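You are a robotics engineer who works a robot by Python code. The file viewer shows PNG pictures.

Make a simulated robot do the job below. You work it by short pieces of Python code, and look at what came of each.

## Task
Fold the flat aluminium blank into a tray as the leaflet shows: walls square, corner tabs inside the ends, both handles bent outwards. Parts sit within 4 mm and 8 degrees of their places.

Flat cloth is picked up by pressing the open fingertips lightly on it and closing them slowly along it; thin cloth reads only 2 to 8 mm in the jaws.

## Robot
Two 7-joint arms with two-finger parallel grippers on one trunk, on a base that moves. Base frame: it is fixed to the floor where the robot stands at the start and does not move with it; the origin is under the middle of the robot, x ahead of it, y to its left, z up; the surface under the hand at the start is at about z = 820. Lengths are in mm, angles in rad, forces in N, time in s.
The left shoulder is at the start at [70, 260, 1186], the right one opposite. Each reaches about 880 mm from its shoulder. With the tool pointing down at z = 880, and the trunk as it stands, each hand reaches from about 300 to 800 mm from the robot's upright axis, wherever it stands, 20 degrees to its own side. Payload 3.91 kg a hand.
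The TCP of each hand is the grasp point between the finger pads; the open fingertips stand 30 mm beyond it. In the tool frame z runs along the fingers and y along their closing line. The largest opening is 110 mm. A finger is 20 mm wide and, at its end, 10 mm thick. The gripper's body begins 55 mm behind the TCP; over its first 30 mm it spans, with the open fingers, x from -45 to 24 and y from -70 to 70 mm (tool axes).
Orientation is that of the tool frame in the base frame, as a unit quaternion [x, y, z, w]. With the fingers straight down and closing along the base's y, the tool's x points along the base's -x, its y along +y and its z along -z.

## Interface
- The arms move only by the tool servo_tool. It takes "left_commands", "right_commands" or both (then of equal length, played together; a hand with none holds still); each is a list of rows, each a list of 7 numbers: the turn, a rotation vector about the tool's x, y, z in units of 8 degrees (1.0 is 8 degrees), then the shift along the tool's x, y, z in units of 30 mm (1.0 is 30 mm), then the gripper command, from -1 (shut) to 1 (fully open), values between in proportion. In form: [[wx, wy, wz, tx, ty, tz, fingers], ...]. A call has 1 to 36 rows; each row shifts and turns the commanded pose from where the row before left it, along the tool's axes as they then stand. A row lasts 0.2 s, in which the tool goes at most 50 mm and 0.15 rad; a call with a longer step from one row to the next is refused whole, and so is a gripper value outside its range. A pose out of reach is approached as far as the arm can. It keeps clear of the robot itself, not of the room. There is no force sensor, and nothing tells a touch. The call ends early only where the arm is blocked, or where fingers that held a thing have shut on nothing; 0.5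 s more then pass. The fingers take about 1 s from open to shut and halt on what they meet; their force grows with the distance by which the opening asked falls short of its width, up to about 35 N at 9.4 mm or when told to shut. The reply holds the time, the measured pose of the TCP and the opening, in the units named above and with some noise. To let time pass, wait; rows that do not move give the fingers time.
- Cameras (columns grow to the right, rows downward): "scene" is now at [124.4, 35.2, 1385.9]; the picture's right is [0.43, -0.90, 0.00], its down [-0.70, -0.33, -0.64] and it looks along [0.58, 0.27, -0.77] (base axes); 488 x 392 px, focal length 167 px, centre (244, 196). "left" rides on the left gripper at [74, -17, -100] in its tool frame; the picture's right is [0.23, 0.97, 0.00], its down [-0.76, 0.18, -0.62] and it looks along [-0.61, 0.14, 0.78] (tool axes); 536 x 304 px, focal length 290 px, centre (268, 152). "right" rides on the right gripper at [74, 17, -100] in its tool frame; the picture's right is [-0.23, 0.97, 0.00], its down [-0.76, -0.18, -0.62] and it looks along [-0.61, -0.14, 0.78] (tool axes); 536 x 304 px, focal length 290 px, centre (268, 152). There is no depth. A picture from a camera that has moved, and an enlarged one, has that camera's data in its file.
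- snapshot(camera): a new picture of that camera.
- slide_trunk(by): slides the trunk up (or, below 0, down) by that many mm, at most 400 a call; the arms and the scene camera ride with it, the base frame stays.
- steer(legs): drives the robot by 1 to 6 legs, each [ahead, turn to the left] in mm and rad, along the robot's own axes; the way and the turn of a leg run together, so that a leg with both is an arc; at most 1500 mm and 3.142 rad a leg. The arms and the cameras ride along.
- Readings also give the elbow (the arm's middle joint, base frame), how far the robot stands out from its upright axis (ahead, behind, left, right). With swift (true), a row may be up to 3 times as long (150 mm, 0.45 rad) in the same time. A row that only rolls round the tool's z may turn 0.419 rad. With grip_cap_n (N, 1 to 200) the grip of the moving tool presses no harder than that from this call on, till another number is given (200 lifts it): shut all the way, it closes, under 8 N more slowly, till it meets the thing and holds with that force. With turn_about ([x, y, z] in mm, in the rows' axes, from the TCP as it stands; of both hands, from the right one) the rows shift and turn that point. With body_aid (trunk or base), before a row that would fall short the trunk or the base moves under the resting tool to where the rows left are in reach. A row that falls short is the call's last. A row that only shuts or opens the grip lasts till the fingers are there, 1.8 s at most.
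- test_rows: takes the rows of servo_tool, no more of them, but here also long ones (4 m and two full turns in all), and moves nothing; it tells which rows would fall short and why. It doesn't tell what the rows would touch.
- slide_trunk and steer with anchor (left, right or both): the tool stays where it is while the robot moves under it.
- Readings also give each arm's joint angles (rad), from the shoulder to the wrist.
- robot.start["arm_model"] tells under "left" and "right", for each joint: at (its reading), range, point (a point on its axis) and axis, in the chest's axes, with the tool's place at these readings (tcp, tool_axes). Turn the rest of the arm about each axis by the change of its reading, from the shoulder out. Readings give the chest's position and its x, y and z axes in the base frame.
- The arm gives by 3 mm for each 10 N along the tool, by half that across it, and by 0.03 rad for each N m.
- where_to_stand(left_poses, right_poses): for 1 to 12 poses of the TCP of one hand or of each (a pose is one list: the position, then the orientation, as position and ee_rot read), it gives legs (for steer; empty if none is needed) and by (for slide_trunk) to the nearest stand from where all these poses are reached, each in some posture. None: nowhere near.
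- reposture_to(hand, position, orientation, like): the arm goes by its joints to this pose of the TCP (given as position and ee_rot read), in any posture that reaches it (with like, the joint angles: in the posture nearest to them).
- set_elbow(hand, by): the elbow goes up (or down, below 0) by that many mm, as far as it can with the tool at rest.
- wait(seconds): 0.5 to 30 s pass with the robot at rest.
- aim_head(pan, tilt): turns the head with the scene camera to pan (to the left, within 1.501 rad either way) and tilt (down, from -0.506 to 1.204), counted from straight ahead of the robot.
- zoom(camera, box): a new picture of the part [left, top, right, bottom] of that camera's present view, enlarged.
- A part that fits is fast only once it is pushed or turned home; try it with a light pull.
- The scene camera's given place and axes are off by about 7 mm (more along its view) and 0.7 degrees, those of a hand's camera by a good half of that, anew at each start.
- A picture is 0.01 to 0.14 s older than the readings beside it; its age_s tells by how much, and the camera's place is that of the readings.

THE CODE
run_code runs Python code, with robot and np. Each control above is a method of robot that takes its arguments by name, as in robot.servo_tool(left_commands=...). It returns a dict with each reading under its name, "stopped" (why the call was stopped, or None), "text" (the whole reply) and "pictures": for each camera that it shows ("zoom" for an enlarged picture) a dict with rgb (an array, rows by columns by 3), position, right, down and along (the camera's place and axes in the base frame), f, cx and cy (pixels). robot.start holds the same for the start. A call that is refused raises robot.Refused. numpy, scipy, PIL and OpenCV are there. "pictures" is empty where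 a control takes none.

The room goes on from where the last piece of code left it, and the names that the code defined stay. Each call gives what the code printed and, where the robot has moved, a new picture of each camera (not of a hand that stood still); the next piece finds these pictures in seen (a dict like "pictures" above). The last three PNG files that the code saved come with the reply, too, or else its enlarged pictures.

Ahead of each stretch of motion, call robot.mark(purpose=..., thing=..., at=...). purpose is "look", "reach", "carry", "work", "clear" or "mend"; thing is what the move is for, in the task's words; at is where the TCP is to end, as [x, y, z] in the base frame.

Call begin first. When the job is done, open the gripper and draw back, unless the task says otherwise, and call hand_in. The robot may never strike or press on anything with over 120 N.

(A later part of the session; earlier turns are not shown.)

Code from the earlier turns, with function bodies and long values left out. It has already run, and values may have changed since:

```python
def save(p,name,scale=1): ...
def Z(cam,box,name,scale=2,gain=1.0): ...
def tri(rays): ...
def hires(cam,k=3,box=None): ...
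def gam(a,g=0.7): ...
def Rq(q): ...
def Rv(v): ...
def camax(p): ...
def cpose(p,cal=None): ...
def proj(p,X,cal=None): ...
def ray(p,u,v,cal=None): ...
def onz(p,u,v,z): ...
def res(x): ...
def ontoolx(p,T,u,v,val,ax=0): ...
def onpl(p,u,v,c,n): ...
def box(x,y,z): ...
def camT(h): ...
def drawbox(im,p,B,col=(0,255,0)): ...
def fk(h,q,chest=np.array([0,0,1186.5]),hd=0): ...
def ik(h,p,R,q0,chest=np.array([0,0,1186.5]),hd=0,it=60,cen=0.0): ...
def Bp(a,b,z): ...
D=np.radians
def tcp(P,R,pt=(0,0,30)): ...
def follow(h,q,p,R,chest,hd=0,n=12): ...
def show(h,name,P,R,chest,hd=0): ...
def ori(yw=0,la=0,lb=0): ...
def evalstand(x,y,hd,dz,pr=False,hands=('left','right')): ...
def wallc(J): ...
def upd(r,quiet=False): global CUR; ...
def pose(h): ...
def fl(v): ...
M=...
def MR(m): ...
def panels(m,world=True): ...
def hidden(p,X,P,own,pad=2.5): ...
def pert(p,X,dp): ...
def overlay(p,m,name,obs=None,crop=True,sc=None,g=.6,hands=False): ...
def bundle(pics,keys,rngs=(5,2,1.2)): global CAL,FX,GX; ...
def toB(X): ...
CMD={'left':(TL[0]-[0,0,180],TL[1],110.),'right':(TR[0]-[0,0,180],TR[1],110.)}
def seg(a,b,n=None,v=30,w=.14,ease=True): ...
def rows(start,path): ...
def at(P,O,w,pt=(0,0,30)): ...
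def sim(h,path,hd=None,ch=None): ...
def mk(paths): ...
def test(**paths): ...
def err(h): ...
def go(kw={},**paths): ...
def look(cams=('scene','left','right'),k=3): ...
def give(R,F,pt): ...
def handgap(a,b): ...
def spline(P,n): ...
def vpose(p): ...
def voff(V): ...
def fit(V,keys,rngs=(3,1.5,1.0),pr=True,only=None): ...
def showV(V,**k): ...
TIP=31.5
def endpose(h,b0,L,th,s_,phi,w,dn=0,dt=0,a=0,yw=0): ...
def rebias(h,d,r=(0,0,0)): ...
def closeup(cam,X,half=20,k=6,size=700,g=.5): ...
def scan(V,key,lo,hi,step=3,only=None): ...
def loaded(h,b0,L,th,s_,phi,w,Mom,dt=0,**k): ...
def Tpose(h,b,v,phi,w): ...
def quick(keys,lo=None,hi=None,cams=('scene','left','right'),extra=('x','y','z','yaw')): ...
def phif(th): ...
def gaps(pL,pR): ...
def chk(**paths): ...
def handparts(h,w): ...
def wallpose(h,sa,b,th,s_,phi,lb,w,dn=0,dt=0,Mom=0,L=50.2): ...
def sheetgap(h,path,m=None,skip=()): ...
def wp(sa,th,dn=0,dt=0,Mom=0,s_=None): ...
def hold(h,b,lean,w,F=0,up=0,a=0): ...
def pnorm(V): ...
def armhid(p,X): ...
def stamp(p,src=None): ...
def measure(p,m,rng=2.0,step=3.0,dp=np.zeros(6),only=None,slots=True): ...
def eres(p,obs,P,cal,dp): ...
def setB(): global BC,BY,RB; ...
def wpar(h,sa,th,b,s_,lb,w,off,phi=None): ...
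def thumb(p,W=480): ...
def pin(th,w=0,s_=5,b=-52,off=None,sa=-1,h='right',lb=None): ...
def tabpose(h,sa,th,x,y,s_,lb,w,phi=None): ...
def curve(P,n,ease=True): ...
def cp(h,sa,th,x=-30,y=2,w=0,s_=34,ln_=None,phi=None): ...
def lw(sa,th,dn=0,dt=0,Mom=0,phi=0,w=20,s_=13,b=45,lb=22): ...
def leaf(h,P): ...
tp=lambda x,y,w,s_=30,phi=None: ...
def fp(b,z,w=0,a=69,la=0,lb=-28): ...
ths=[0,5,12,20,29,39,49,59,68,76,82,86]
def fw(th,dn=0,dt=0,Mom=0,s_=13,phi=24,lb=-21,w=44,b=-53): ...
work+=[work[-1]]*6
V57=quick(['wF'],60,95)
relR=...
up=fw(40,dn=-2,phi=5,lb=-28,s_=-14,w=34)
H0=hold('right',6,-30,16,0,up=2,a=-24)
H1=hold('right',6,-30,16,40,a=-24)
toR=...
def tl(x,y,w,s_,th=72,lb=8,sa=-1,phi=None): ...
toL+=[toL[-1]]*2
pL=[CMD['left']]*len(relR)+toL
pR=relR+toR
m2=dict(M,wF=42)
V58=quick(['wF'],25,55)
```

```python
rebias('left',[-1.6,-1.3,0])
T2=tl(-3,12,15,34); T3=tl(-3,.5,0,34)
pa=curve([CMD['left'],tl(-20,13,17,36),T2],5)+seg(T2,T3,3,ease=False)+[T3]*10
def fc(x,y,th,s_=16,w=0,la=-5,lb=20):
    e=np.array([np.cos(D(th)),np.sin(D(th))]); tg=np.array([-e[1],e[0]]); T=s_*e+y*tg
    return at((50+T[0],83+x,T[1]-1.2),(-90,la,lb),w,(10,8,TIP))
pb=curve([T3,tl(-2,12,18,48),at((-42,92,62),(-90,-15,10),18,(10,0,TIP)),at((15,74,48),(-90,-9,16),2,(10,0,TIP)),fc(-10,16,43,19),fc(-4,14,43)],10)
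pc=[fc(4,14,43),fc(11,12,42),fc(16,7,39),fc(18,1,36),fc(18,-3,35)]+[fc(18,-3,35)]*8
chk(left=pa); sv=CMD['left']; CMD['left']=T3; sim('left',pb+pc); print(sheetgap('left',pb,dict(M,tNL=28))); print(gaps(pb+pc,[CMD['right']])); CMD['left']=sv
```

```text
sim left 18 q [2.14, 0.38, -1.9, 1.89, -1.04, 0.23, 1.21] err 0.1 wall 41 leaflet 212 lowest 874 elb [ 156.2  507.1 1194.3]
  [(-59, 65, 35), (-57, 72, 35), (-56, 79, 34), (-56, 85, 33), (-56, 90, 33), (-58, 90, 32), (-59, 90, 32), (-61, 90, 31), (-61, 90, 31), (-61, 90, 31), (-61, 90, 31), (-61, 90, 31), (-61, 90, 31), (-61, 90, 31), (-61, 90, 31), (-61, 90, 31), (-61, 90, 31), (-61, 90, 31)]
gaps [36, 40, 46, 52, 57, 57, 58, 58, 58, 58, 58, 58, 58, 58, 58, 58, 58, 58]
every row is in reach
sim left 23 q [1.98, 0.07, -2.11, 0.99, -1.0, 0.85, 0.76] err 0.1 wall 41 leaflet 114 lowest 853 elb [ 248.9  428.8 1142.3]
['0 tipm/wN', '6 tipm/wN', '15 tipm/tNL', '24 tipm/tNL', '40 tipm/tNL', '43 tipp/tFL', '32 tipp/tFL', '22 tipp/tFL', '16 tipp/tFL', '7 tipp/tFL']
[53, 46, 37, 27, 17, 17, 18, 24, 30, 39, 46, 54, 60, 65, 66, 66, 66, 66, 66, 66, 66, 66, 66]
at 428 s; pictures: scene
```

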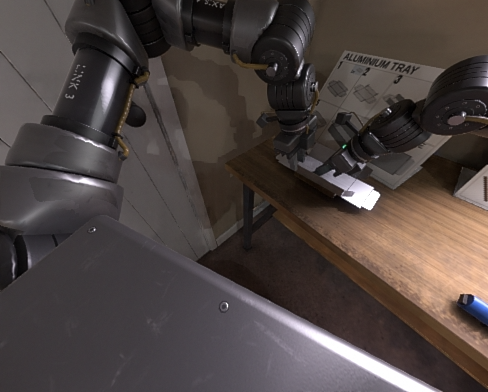

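```python
pb=curve([T3,tl(-2,12,18,48),at((-42,94,62),(-90,-15,13),18,(10,0,TIP)),at((15,78,48),(-90,-9,20),2,(10,0,TIP)),fc(-10,16,43,19),fc(-4,14,43)],10)
robot.mark(purpose='work',thing='left corner tab of the near long wall',at=fl(T3[0]))
go(left=pa)
assert chk(left=pb+pc)>20
robot.mark(purpose='work',thing='left corner tab of the far long wall',at=fl(pc[-1][0]))
go(left=pb+pc)
M['tNL']=28; M['tFL']=-5; M['wF']=35
V59=quick(['wF'],15,46); scan(V59,'tNL',5,60); scan(V59,'tFL',-25,30); scan(V59,'wN',58,70,2); fit(V59,['x','y','z','yaw','wN','wF','tNL','tFL'],rngs=(2.5,1.5,1)); showV(V59[:2])
```

```text
left [425.9, 333.2, 908.2] w 0.6 q [2.149, 0.363, -1.909, 1.88, -1.033, 0.243, 1.208] elb [159.3, 505.6, 1196.3]
right [488.2, 247.7, 882.7] w 17.9 q [1.855, 0.363, -1.644, 1.775, -1.016, 0.131, -1.278] elb [543.5, -121.2, 1106.1]
t 431.9 [-1.9, 0.9, 0.494] [-1.4, -1.4, 1006.9] [596.0, 284.0, 436.0, 426.0]
 off left [ 0.2 -0.7  0.1] [ 0.3  0.2 -0.2]
 off right [ 3.1  0.1 11.9] [ 0.7 -0.2 -0.2]
sim left 23 q [1.98, 0.07, -2.13, 1.0, -0.98, 0.85, 0.78] err 0.1 wall 42 leaflet 114 lowest 853 elb [ 248.3  429.  1143.8]
  [(-62, 91, 43), (-58, 90, 55), (-45, 85, 65), (-30, 81, 65), (-13, 76, 61), (5, 71, 56), (20, 68, 50), (36, 66, 39), (44, 64, 30), (44, 70, 24), (44, 78, 24), (45, 85, 23), (50, 90, 18), (54, 92, 13), (56, 92, 10), (56, 92, 10), (56, 92, 10), (56, 92, 10), (56, 92, 10), (56, 92, 10), (56, 92, 10), (56, 92, 10), (56, 92, 10)]
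gaps [58, 54, 47, 38, 32, 32, 31, 34, 37, 44, 52, 59, 65, 70, 71, 71, 71, 71, 71, 71, 71, 71, 71]
every row is in reach
left [547.9, 360.1, 888.6] w 0.0 q [1.974, 0.056, -2.115, 0.967, -1.007, 0.857, 0.756] elb [251.1, 427.2, 1139.5]
right [488.0, 247.9, 882.7] w 17.8 q [1.854, 0.363, -1.644, 1.775, -1.014, 0.129, -1.278] elb [544.6, -120.6, 1106.1]
t 436.6 [-1.9, 0.9, 0.494] [-1.4, -1.7, 1006.9] [718.0, 284.0, 338.0, 426.0]
 off left [ 1.1 -0.6  2.2] [-0.2 -0.   0.3]
 off right [ 2.9  0.3 11.9] [ 1.  -0.2 -0.3]
wF [(24, 33.0), (23, 30.0), (18, 36.0), (17, 45.0)]
fit 35.1 572 {'x': (508.6, 0.3), 'y': (251.8, 0.3), 'z': (847.7, 0.3), 'yaw': (8.5, 0.1), 'wF': (31.6, 0.3)}
 seen off left [ 0.9  0.7 -0. ] [-0.02, 0.08, 0.27]
 seen off right [ 1.6 -0.1 11.3] [0.87, -0.31, -0.42]
tNL [(35, 26.0), (34, 23.0), (31, 29.0), (23, 44.0)]
tFL [(27, -7.0), (27, -10.0), (27, -13.0), (27, -16.0)]
wN [(152, 64.0), (125, 66.0), (107, 62.0), (101, 60.0)]
fit 20.7 648 {'x': (508.5, 0.3), 'y': (251.7, 0.3), 'z': (847.6, 0.3), 'yaw': (8.4, 0.0), 'wN': (65.2, 0.1), 'wF': (31.7, 0.3), 'tNL': (24.2, 0.4), 'tFL': (-11.8, 1.2)}
 seen off left [ 0.8  0.6 -0.1] [-0.02, 0.09, 0.28]
 seen off right [ 2.3 -0.1 10.9] [0.86, -0.31, -0.42]
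at 437 s; pictures: scene, left, a.png, b.png
```

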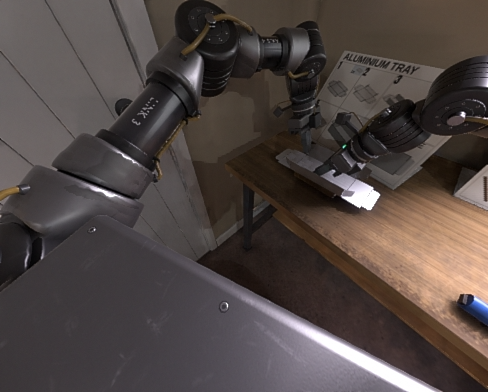

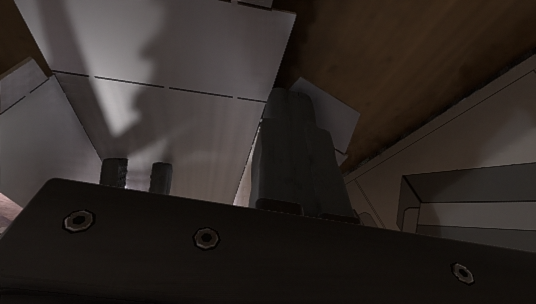

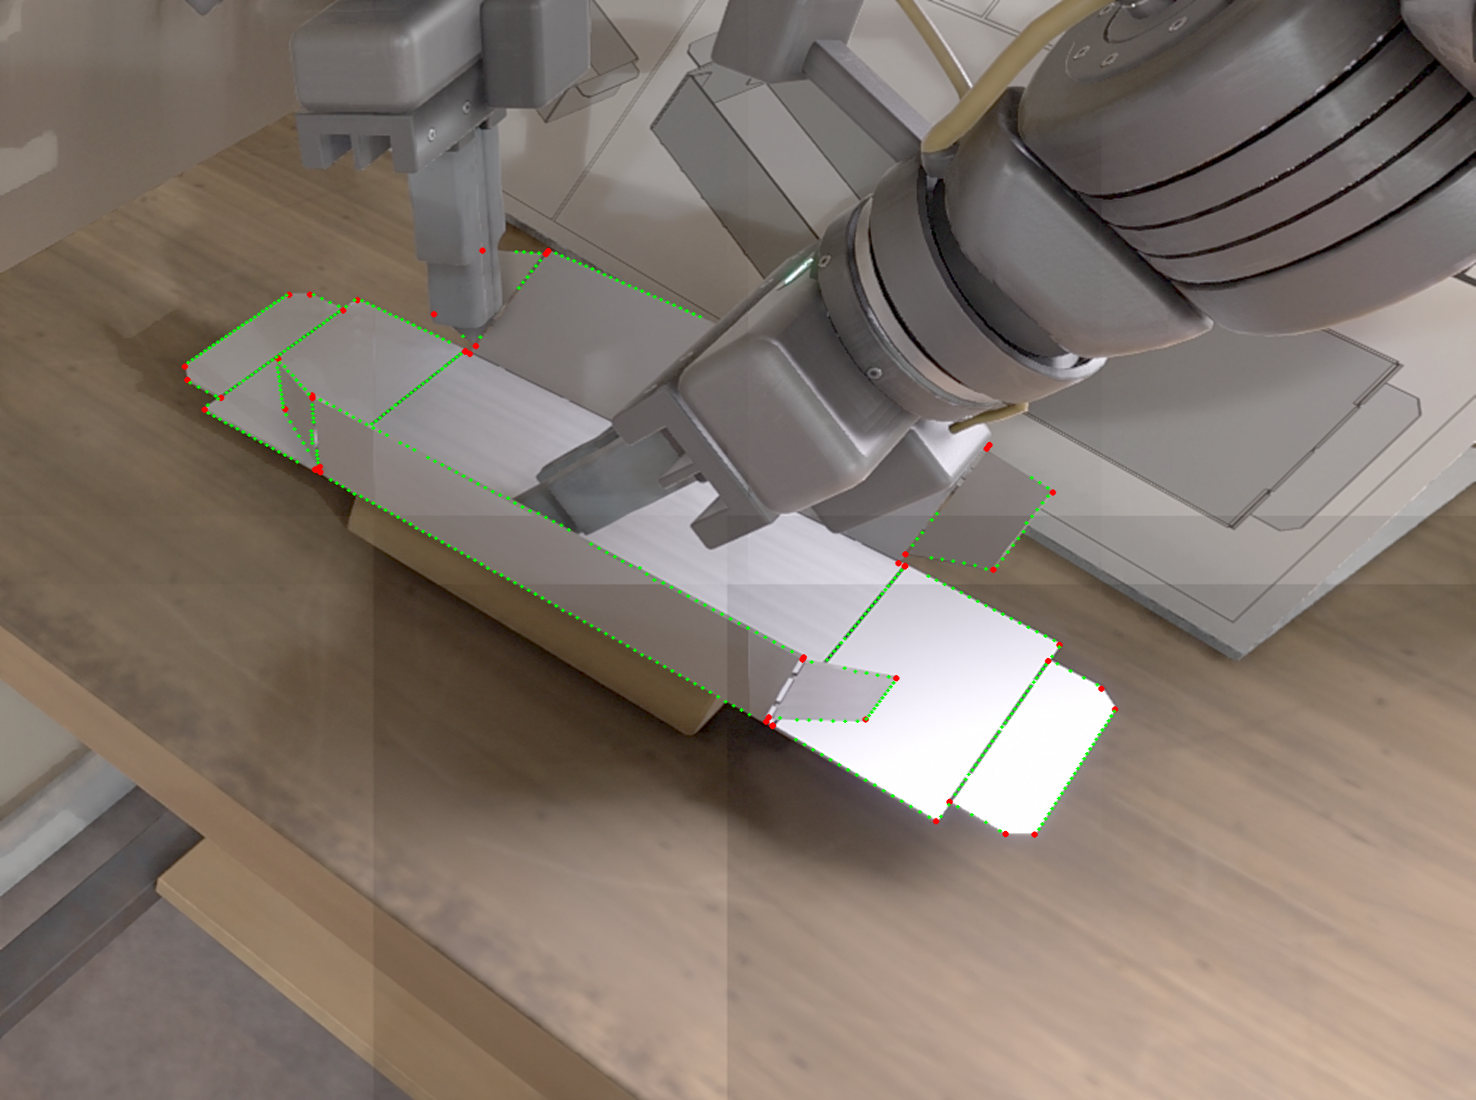

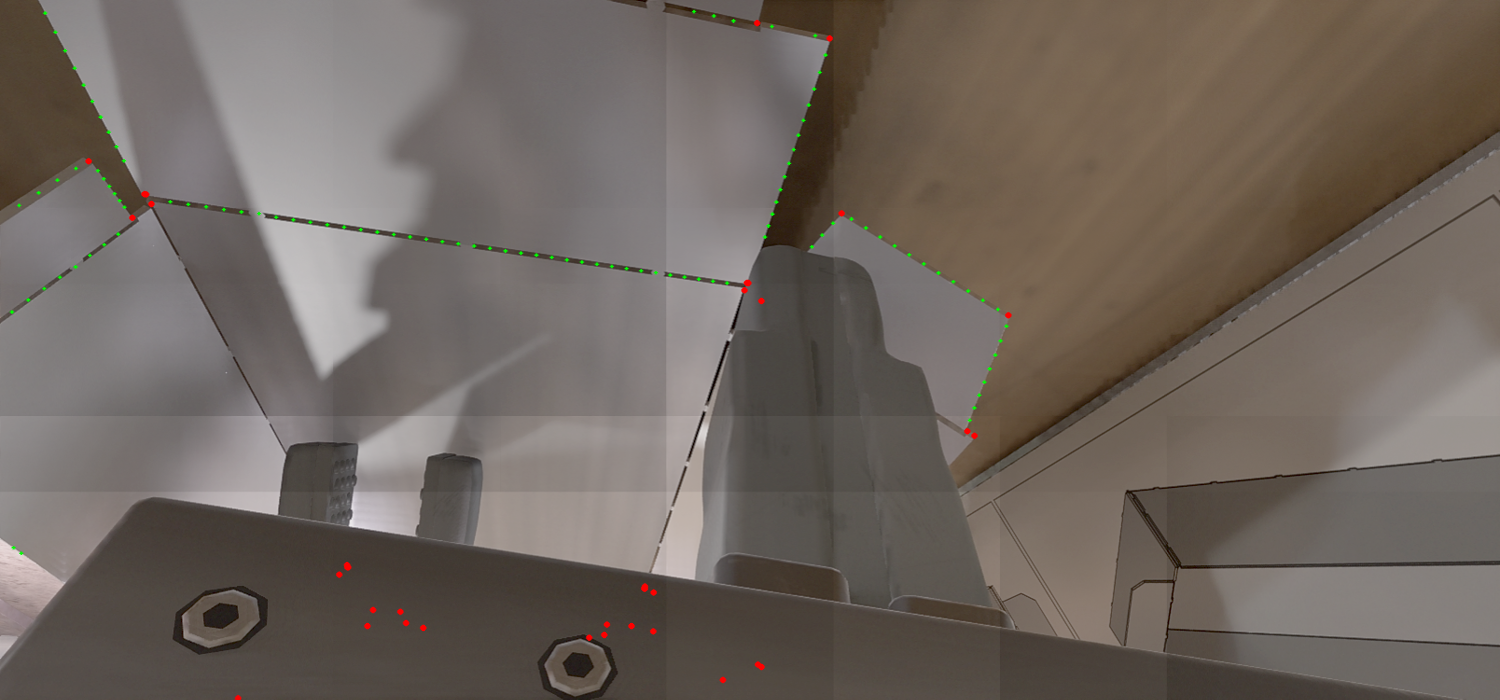

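```python
M['x'],M['y'],M['yaw']=508.6,251.5,8.45; setB(); M['tFL']=15
def lw(sa,th,dn=0,dt=0,Mom=0,phi=0,w=32,s_=13,b=60,lb=23): return wallpose('left',sa,b,th,s_,phi,lb,w,dn,dt,Mom)
reach=curve([CMD['left'],at((58,100,28),(-90,-5,21),12,(10,0,TIP)),lw(1,32,-3,s_=-12,b=80,phi=-3),lw(1,32,-6,s_=-2,b=64,phi=-1),lw(1,32,-4,s_=12)],8)
ths=[35,43,53,64,76,88,100,111,121,130,138,144,148]
work=[lw(1,t,dn=np.interp(t,[35,70],[2,0]),dt=1.2,Mom=min(700,9*(t-25)),w=np.interp(t,[45,90],[32,22]),s_=np.interp(t,[35,90],[13,11])) for t in ths]
chk(left=reach+work); print(sheetgap('left',reach)); print(sheetgap('left',work,[dict(M,wF=t) for t in ths],skip=('tipp','finp'))); print(sheetgap('right',[pose('right')+(18,)],dict(M,wF=158,z=700)),toB(pose('right')[0]+pose('right')[1]@[0,0,30]))
```

```text
sim left 21 q [1.97, 0.15, -1.9, 1.2, -1.14, 0.75, 0.86] err 0.0 wall 104 leaflet 77 lowest 862 elb [ 234.1  452.5 1144. ]
  [(56, 92, 20), (57, 91, 30), (61, 89, 36), (72, 79, 41), (80, 69, 42), (83, 58, 35), (82, 53, 27), (81, 51, 19), (73, 51, 21), (69, 52, 27), (63, 52, 34), (56, 52, 39), (48, 52, 43), (38, 51, 44), (29, 51, 42), (21, 51, 39), (16, 51, 35), (11, 51, 31), (7, 51, 27), (5, 51, 23), (4, 51, 21)]
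gaps [69, 66, 64, 62, 60, 57, 55, 55, 51, 46, 41, 35, 29, 26, 25, 24, 25, 26, 23, 22, 20]
every row is in reach
['0 tipp/tFL', '7 tipp/tFL', '9 tipp/tFL', '12 tipp/tFL', '13 tipp/wF', '8 tipp/wF', '6 tipp/wF', '4 tipp/wF']
['10 tipm/wF', '15 tipm/wF', '19 tipm/wF', '22 tipm/wF', '24 tipm/wF', '24 tipm/wF', '24 tipm/wF', '22 tipm/wF', '20 tipm/wF', '18 tipm/wF', '16 tipm/wF', '15 tipm/wF', '15 tipm/wF']
['110 tipm/wN'] [-20.8  14.9   8.3]
at 437 s; pictures: scene
```

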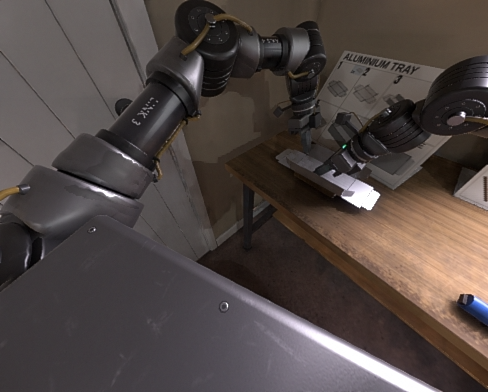

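```python
robot.mark(purpose='work',thing='far long wall',at=fl(work[-1][0]))
go(left=reach+work)
M['wF']=147
V60=quick(['wF'],120,165); scan(V60,'tFL',-10,40); fit(V60,['x','y','z','yaw','wF','tFL','eL','eR'],rngs=(2.5,1.5,1)); showV(V60)
```

```text
left [505.2, 313.7, 899.9] w 22.3 q [1.998, 0.136, -1.96, 1.206, -1.066, 0.798, 0.897] elb [233.7, 449.5, 1152.5]
right [485.8, 247.7, 881.1] w 17.8 q [1.855, 0.363, -1.642, 1.775, -1.016, 0.133, -1.278] elb [545.6, -120.5, 1106.3]
t 441.1 [-1.9, 0.9, 0.494] [-1.4, -0.7, 1004.8] [672.0, 284.0, 363.0, 426.0]
 off left [ 2.2 -0.3  2.9] [ 0.  -0.1  0.2]
 off right [ 0.7  0.4 10.3] [ 0.9 -0.3 -0.3]
wF [(119, 150.0), (101, 147.0), (94, 153.0), (67, 165.0)]
fit 36.5 762 {'x': (508.5, 0.3), 'y': (252.1, 0.3), 'z': (847.6, 0.3), 'yaw': (8.5, 0.0), 'wF': (150.8, 0.1)}
 seen off left [1.9 1.4 2.3] [-0.03, -0.19, 0.28]
 seen off right [ 2.3  0.1 11. ] [0.85, -0.32, -0.34]
tFL [(32, 14.0), (31, 11.0), (30, 8.0), (23, 17.0)]
fit 30.0 768 {'x': (508.5, 0.3), 'y': (252.1, 0.3), 'z': (847.6, 0.3), 'yaw': (8.5, 0.1), 'wF': (150.7, 0.1), 'tFL': (11.5, 0.5), 'eL': (-0.9, 0.2), 'eR': (-1.2, 0.2)}
 seen off left [1.9 1.5 2.3] [-0.01, -0.19, 0.26]
 seen off right [ 2.4  0.1 11. ] [0.85, -0.32, -0.34]
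at 441 s; pictures: scene, left, a.png, b.png, c.png
```

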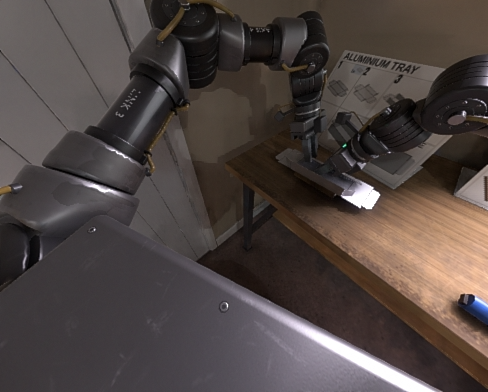

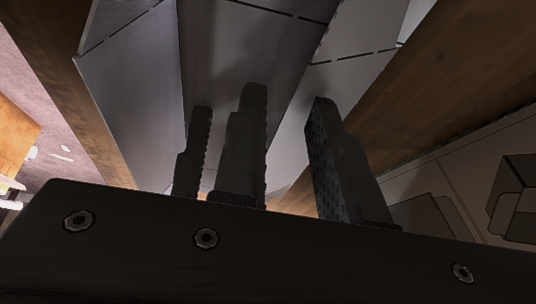

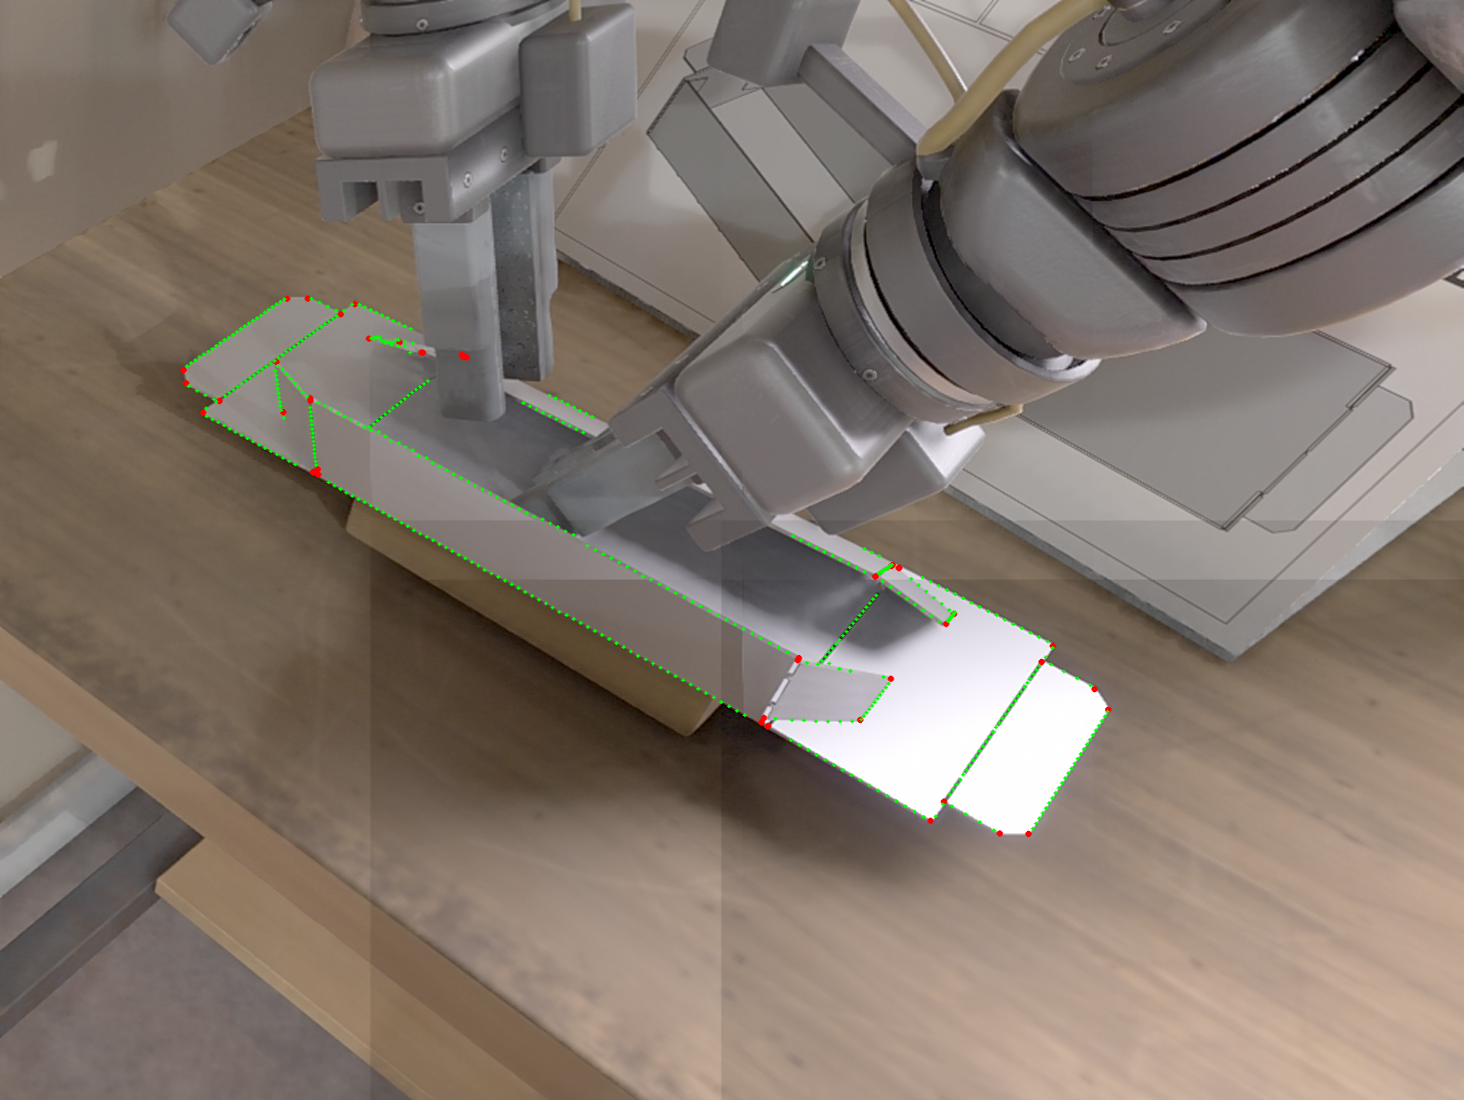

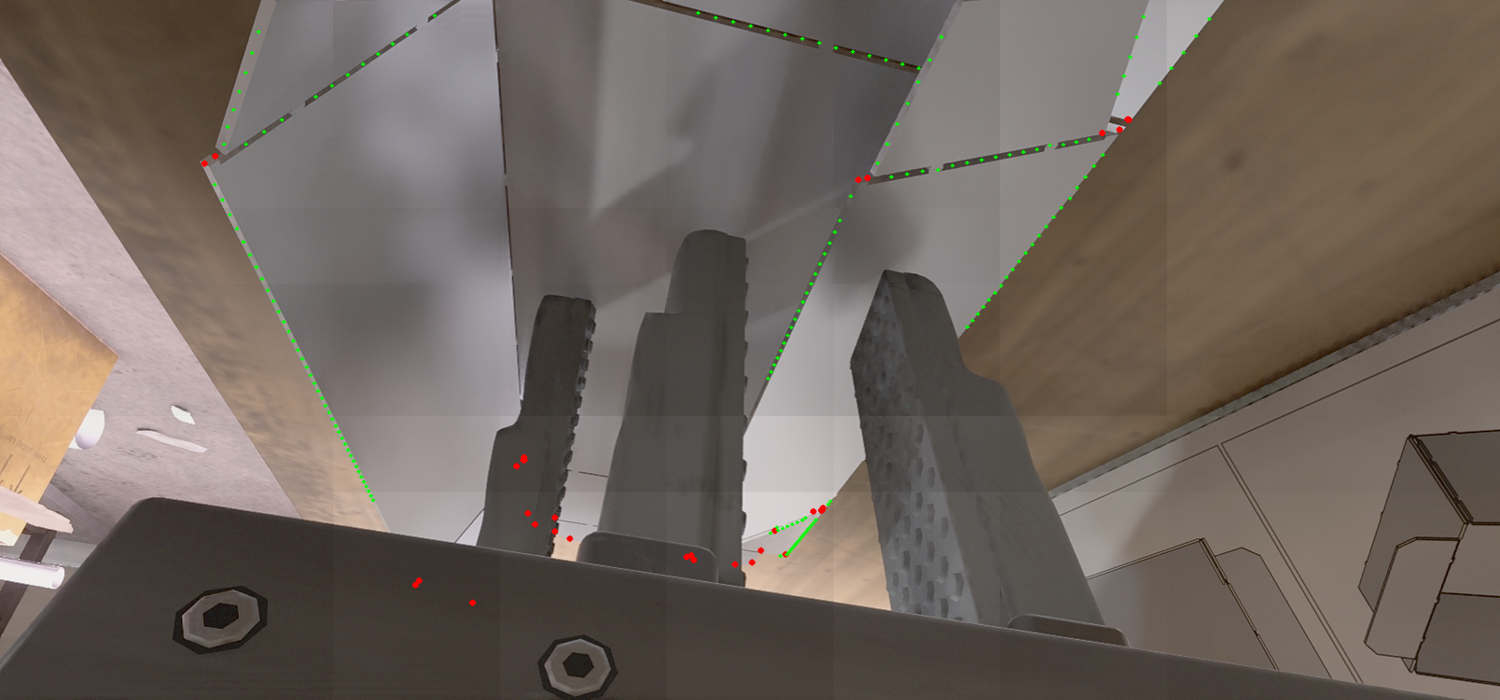

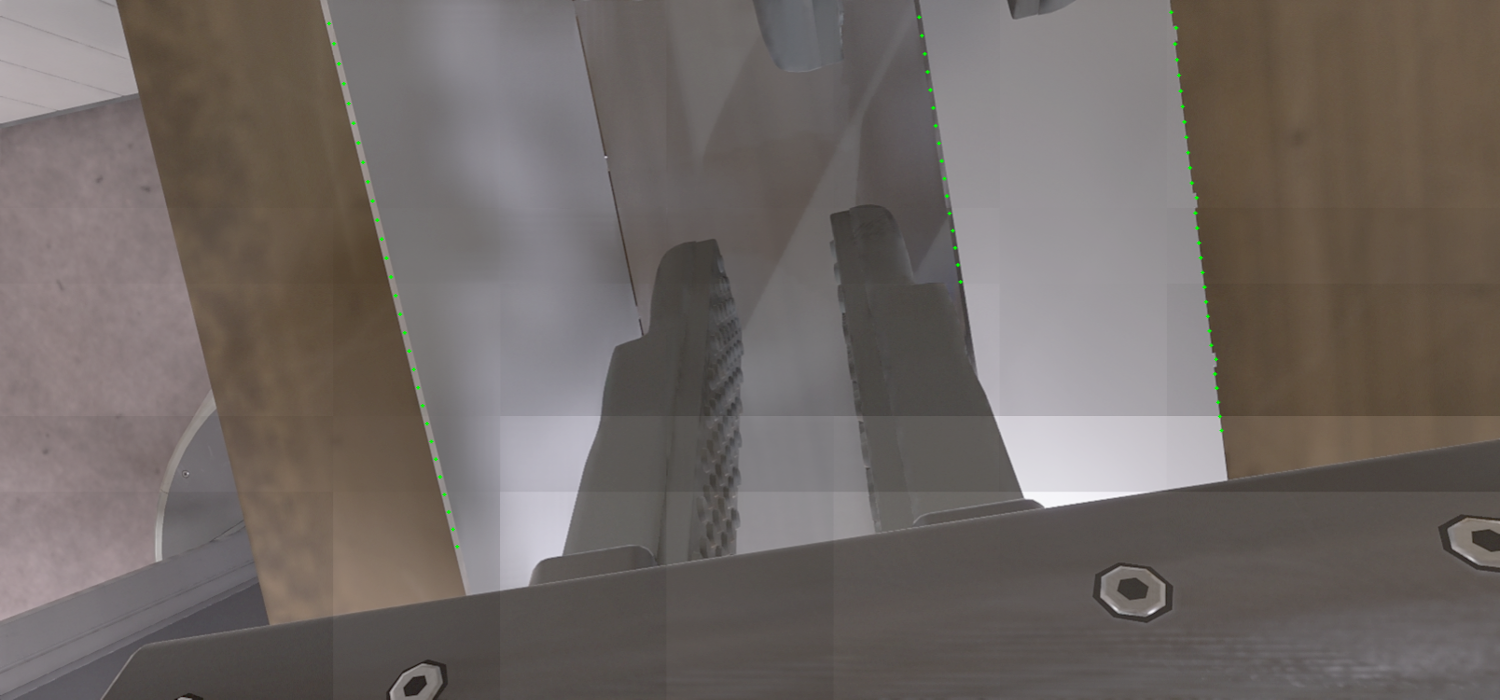

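```python
p=[lw(1,t,dt=1.2,Mom=700,w=22,s_=11) for t in (152,156)]
go(left=p); upd(robot.wait(seconds=20),True)
M['wF']=158
V61=quick(['wF'],148,168); fit(V61,['x','y','z','yaw','wF','tFL','eL','eR'],rngs=(2.5,1.5,1)); showV(V61[:1])
```

```text
left [503.2, 314.0, 895.6] w 22.2 q [1.99, 0.147, -1.951, 1.225, -1.063, 0.778, 0.904] elb [230.6, 452.6, 1149.0]
right [485.8, 247.7, 881.1] w 17.8 q [1.855, 0.363, -1.642, 1.775, -1.016, 0.133, -1.278] elb [545.6, -120.5, 1106.3]
t 441.9 [-1.9, 0.9, 0.494] [-1.4, -0.7, 1004.8] [670.0, 284.0, 366.0, 426.0]
 off left [2.3 0.3 3.8] [ 0.  -0.1  0.2]
 off right [ 0.7  0.4 10.3] [ 0.9 -0.3 -0.3]
wF [(117, 160.0), (91, 157.0), (88, 163.0), (78, 166.0)]
fit 38.6 755 {'x': (507.7, 0.3), 'y': (252.4, 0.3), 'z': (847.5, 0.3), 'yaw': (8.4, 0.0), 'wF': (159.6, 0.1)}
 seen off left [1.1 1.6 2.2] [0.06, -0.08, 0.21]
 seen off right [ 1.7  0.9 11. ] [0.9, -0.22, -0.28]
fit 30.0 763 {'x': (507.6, 0.3), 'y': (252.3, 0.3), 'z': (847.7, 0.3), 'yaw': (8.5, 0.1), 'wF': (159.7, 0.1), 'tFL': (7.1, 0.5), 'eL': (-1.1, 0.2), 'eR': (-1.4, 0.2)}
 seen off left [1.  1.5 2.3] [0.07, -0.08, 0.21]
 seen off right [ 1.6  0.9 11.1] [0.9, -0.22, -0.27]
at 462 s; pictures: scene, left, a.png
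```

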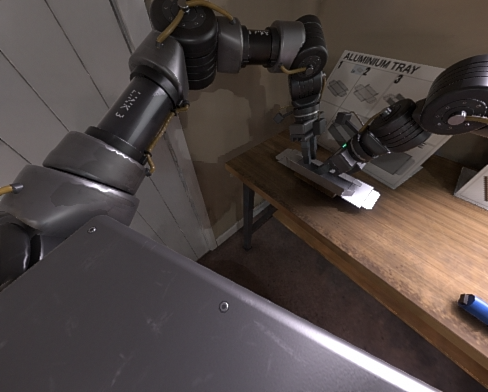

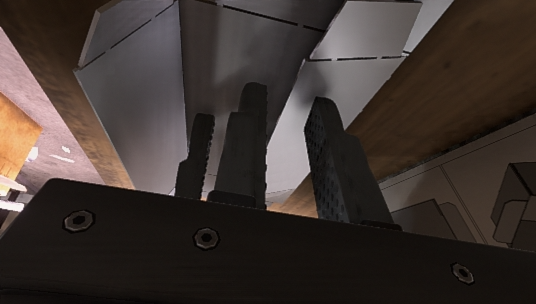

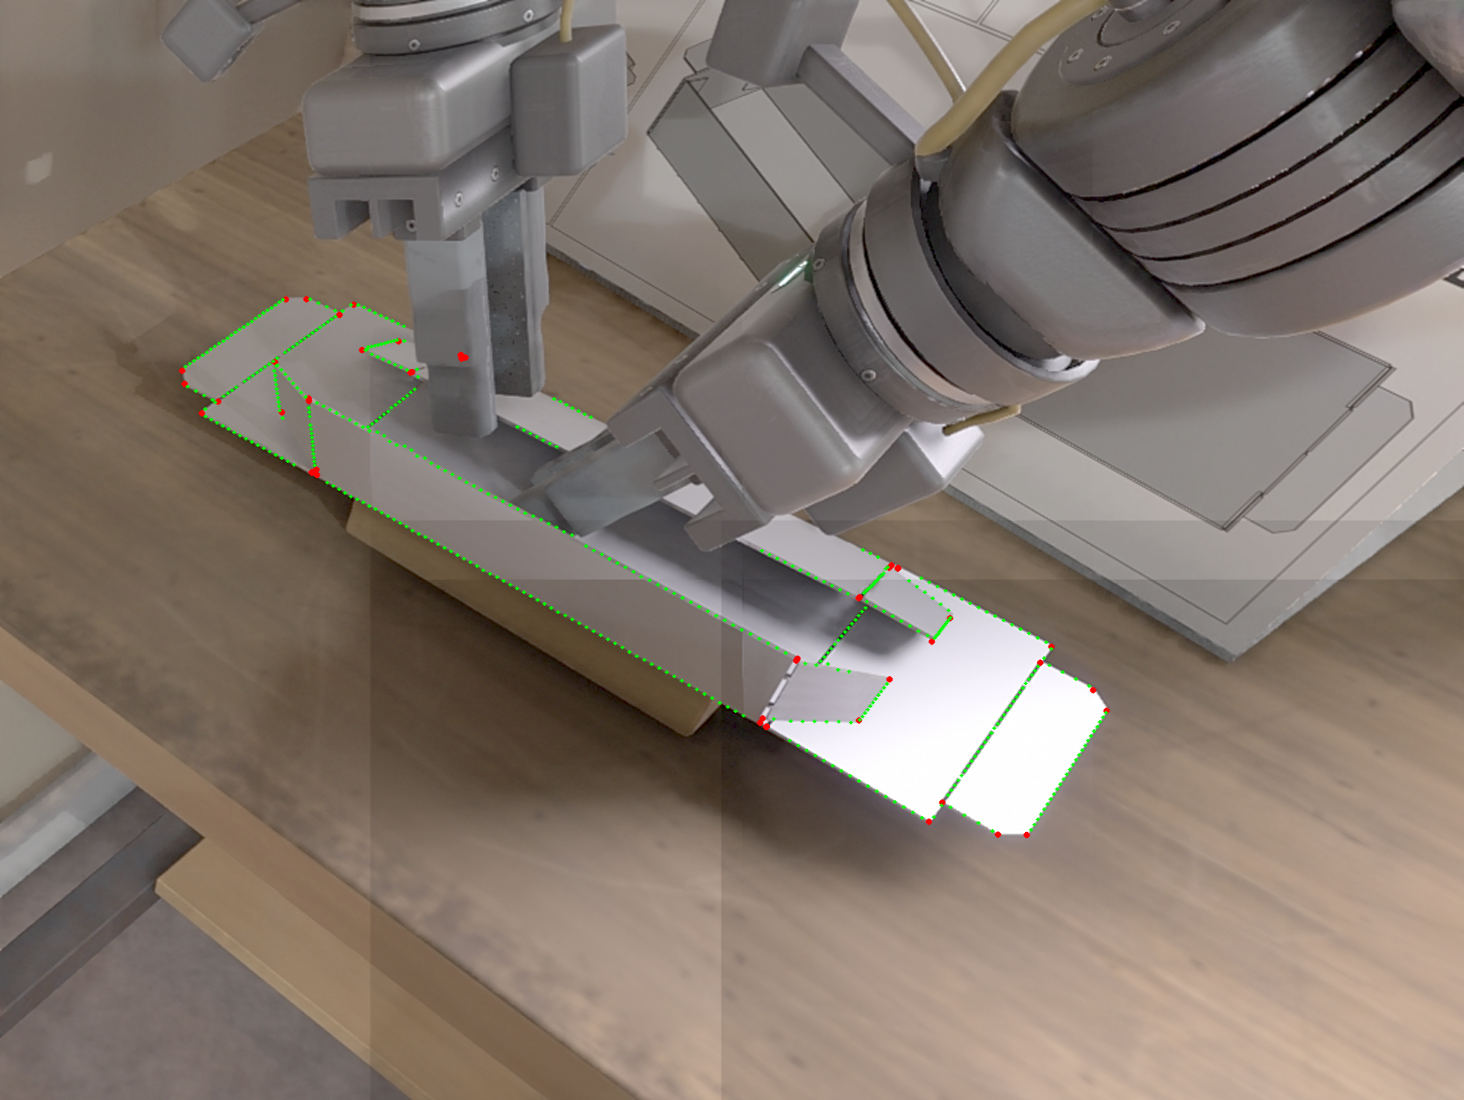

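```python
p=[lw(1,t,dt=1,Mom=max(0,8*(t-96)),w=np.interp(t,[90,130],[28,22]),s_=11) for t in (149,138,125,112,100,90,85)]
chk(left=p); go(left=p)
V62=quick(['wF'],75,115); showV(V62[1:2])
```

```text
sim left 7 q [2.03, -0.0, -2.11, 0.93, -1.06, 1.0, 0.79] err 0.0 wall 106 leaflet 125 lowest 866 elb [ 255.2  400.8 1157. ]
  [(4, 51, 22), (9, 51, 29), (15, 51, 36), (22, 51, 41), (30, 51, 43), (36, 51, 44), (40, 51, 44)]
gaps [22, 25, 24, 24, 25, 26, 26]
every row is in reach
left [539.6, 319.4, 920.3] w 29.3 q [2.021, -0.021, -2.121, 0.913, -1.061, 1.019, 0.785] elb [256.9, 396.1, 1155.2]
right [485.3, 248.0, 881.1] w 17.8 q [1.855, 0.363, -1.642, 1.775, -1.014, 0.133, -1.276] elb [545.2, -121.1, 1103.2]
t 464.2 [-1.9, 0.9, 0.494] [-1.4, -0.7, 1004.8] [709.0, 284.0, 327.0, 426.0]
 off left [ 0.5 -0.5  0.3] [-0.1 -0.1  0. ]
 off right [ 0.3  0.8 10.3] [ 0.9 -0.1 -0.2]
wF [(74, 96.0), (59, 111.0), (44, 114.0), (42, 108.0)]
fit 32.1 691 {'x': (507.5, 0.3), 'y': (252.1, 0.3), 'z': (847.7, 0.3), 'yaw': (8.5, 0.0), 'wF': (97.1, 0.3)}
 seen off left [ 1.3  0.2 -1.2] [0.02, 0.16, 0.12]
 seen off right [ 1.5  0.9 11. ] [0.94, -0.17, -0.29]
at 464 s; pictures: scene, left, a.png
```

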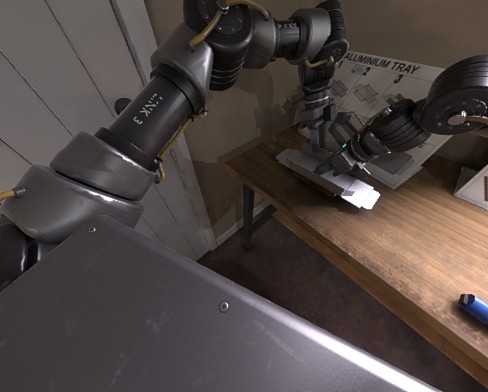

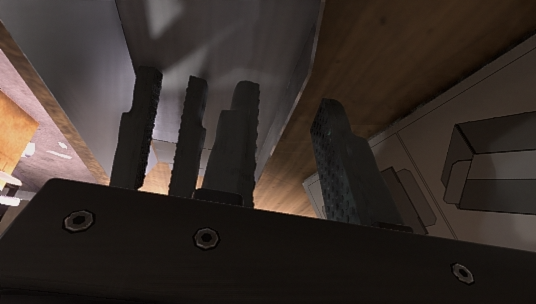

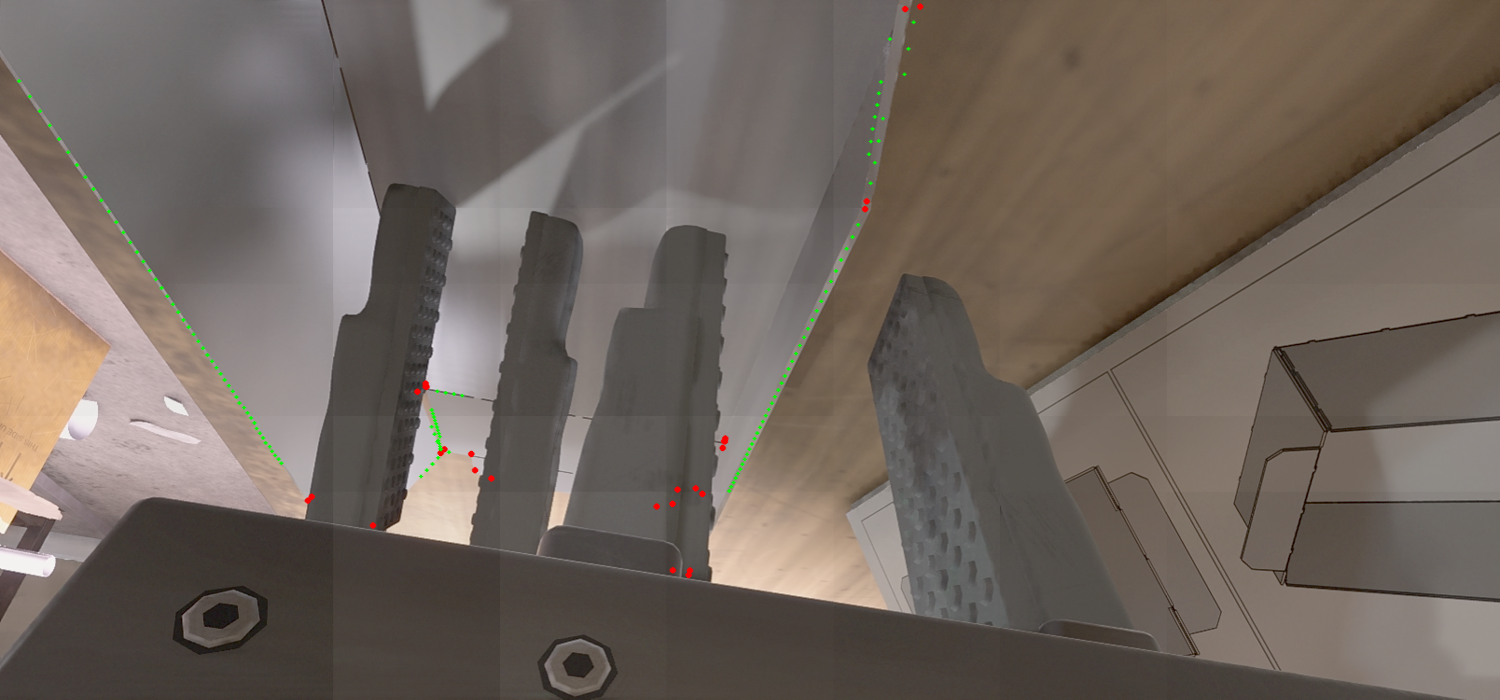

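```python
M['x'],M['y'],M['yaw']=507.8,252.0,8.5; setB(); M['tFL']=8
H0=hold('right',-12,-30,8,0,up=2,a=20); H1=hold('right',-12,-30,8,40,a=20)
pR=[CMD['right']]*1+curve([CMD['right'],hold('right',4,-30,14,up=6,a=-23),hold('right',-8,-30,8,up=11,a=0),hold('right',-12,-30,8,up=7,a=18),H0],6)+seg(H0,H1,3)
def nw(th,dn=0,dt=0,Mom=0,phi=2,w=26,s_=11,b=46): return lw(-1,th,dn,dt,Mom,phi,w,s_,b,23)
reach=curve([CMD['left'],lw(1,85,s_=-8,w=28),at((5,56,66),(-90,0,23),26,(10,0,TIP)),nw(65,-3,s_=-14,b=48),nw(65,-6,s_=-2),nw(65,-4,s_=11)],10)
ths=[68,77,88,100,111,121,130,137,143,148]
work=[nw(t,dt=1.2,Mom=min(700,9*(t-45)),w=np.interp(t,[70,100],[26,22])) for t in ths]
chk(left=reach+work,right=pR); print(sheetgap('left',reach)); print(sheetgap('right',pR,skip=('tipp','tipm'))); print(sheetgap('left',work,[dict(M,wN=t) for t in ths],skip=('tipm','finm')))
```

```text
sim left 20 q [1.97, 0.19, -1.86, 1.32, -1.09, 0.68, 0.95] err 0.0 wall 49 leaflet 132 lowest 864 elb [ 226.4  463.1 1144.6]
  [(41, 51, 57), (40, 51, 65), (24, 50, 69), (4, 47, 71), (-17, 45, 71), (-38, 44, 69), (-55, 42, 67), (-63, 39, 64), (-65, 37, 50), (-63, 37, 39), (-55, 37, 41), (-47, 37, 43), (-38, 37, 44), (-30, 37, 43), (-22, 37, 40), (-16, 37, 36), (-11, 37, 31), (-8, 37, 28), (-5, 37, 24), (-4, 37, 21)]
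sim right 10 q [1.84, 0.39, -1.68, 1.66, -1.01, 0.2, -1.42] err 0.0 wall 459 leaflet 103 lowest 839 elb [ 545.8 -132.9 1098.6]
  [(-23, 14, -4), (-23, 13, 7), (-22, 11, 14), (-10, 4, 17), (4, -1, 18), (16, -4, 15), (20, -4, 9), (20, -4, 5), (20, -4, 0), (20, -3, -4)]
gaps [22, 23, 21, 23, 27, 43, 51, 55, 56, 56, 50, 45, 41, 39, 36, 31, 28, 27, 28, 28]
every row is in reach
['12 tipp/wF', '15 tipp/wF', '16 tipp/wF', '25 tipp/wF', '38 tipm/wN', '22 tipm/wN', '17 tipm/wN', '15 tipm/wN', '7 tipm/wN', '5 tipm/wN']
['11 finm/wN', '15 finm/wN', '20 finm/wN', '30 rail/wF', '21 finp/wF', '9 finp/wF', '5 finp/wF', '5 finp/wF', '5 finp/wF', '5 finp/wF']
['22 tipp/wN', '24 tipp/wN', '26 tipp/wN', '22 tipp/wN', '21 tipp/wN', '19 tipp/wN', '17 tipp/wN', '16 tipp/wN', '15 tipp/wN', '14 tipp/wN']
at 464 s; pictures: scene
```

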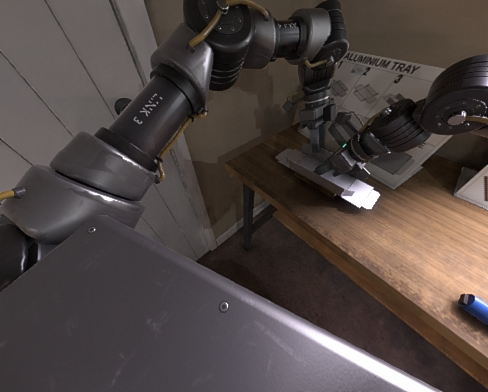

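```python
H0=hold('right',-12,-30,8,0,up=2,a=19); H1=hold('right',-12,-30,8,40,a=19)
pR=[CMD['right']]*1+curve([CMD['right'],hold('right',4,-30,14,up=6,a=-23),hold('right',-8,-30,8,up=11,a=0),hold('right',-12,-30,8,up=7,a=17),H0],6)+seg(H0,H1,3)
pR=[(p[0],p[1],16 if i<2 else 8) for i,p in enumerate(pR)]
assert chk(left=reach,right=pR)>15
robot.mark(purpose='reach',thing='near long wall',at=fl(reach[-1][0]))
go(left=reach,right=pR)
V63=quick(['wN','wF']); showV(V63[1:])
```

```text
sim left 10 q [2.0, 0.33, -1.75, 1.62, -1.11, 0.59, 1.11] err 0.0 wall 49 leaflet 132 lowest 882 elb [ 189.2  502.4 1154.3]
  [(41, 51, 57), (40, 51, 65), (24, 50, 69), (4, 47, 71), (-17, 45, 71), (-38, 44, 69), (-55, 42, 67), (-63, 39, 64), (-65, 37, 50), (-63, 37, 39)]
sim right 10 q [1.84, 0.39, -1.68, 1.66, -1.01, 0.2, -1.41] err 0.0 wall 459 leaflet 104 lowest 839 elb [ 545.8 -133.  1098.6]
  [(-23, 14, -4), (-23, 13, 7), (-22, 11, 14), (-11, 4, 17), (3, -1, 18), (15, -4, 15), (19, -4, 9), (19, -4, 5), (19, -4, 0), (19, -3, -4)]
gaps [22, 23, 21, 23, 27, 43, 51, 54, 55, 55]
every row is in reach
left [438.6, 291.2, 914.2] w 26.2 q [1.998, 0.318, -1.749, 1.604, -1.112, 0.595, 1.107] elb [193.0, 500.9, 1150.6]
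right [530.7, 237.4, 881.9] w 8.4 q [1.85, 0.405, -1.663, 1.67, -1.016, 0.195, -1.41] elb [548.9, -133.9, 1102.4]
t 467.2 [-1.9, 0.9, 0.494] [-1.4, -0.8, 1004.8] [629.0, 284.0, 417.0, 447.0]
 off left [ 1.  -0.1 -1.2] [-0.1  0.   0.2]
 off right [ 1.5  0.6 11.1] [ 0.8 -0.6  0. ]
fit 19.6 603 {'x': (507.6, 0.3), 'y': (252.5, 0.3), 'z': (847.9, 0.3), 'yaw': (8.4, 0.1), 'wN': (65.3, 0.1), 'wF': (95.7, 0.2)}
 seen off left [ 1.   0.5 -0.3] [0.07, 0.12, 0.31]
 seen off right [ 2.4 -1.5 11.8] [0.77, -0.5, -0.08]
at 467 s; pictures: scene, right, left, a.png, b.png
```

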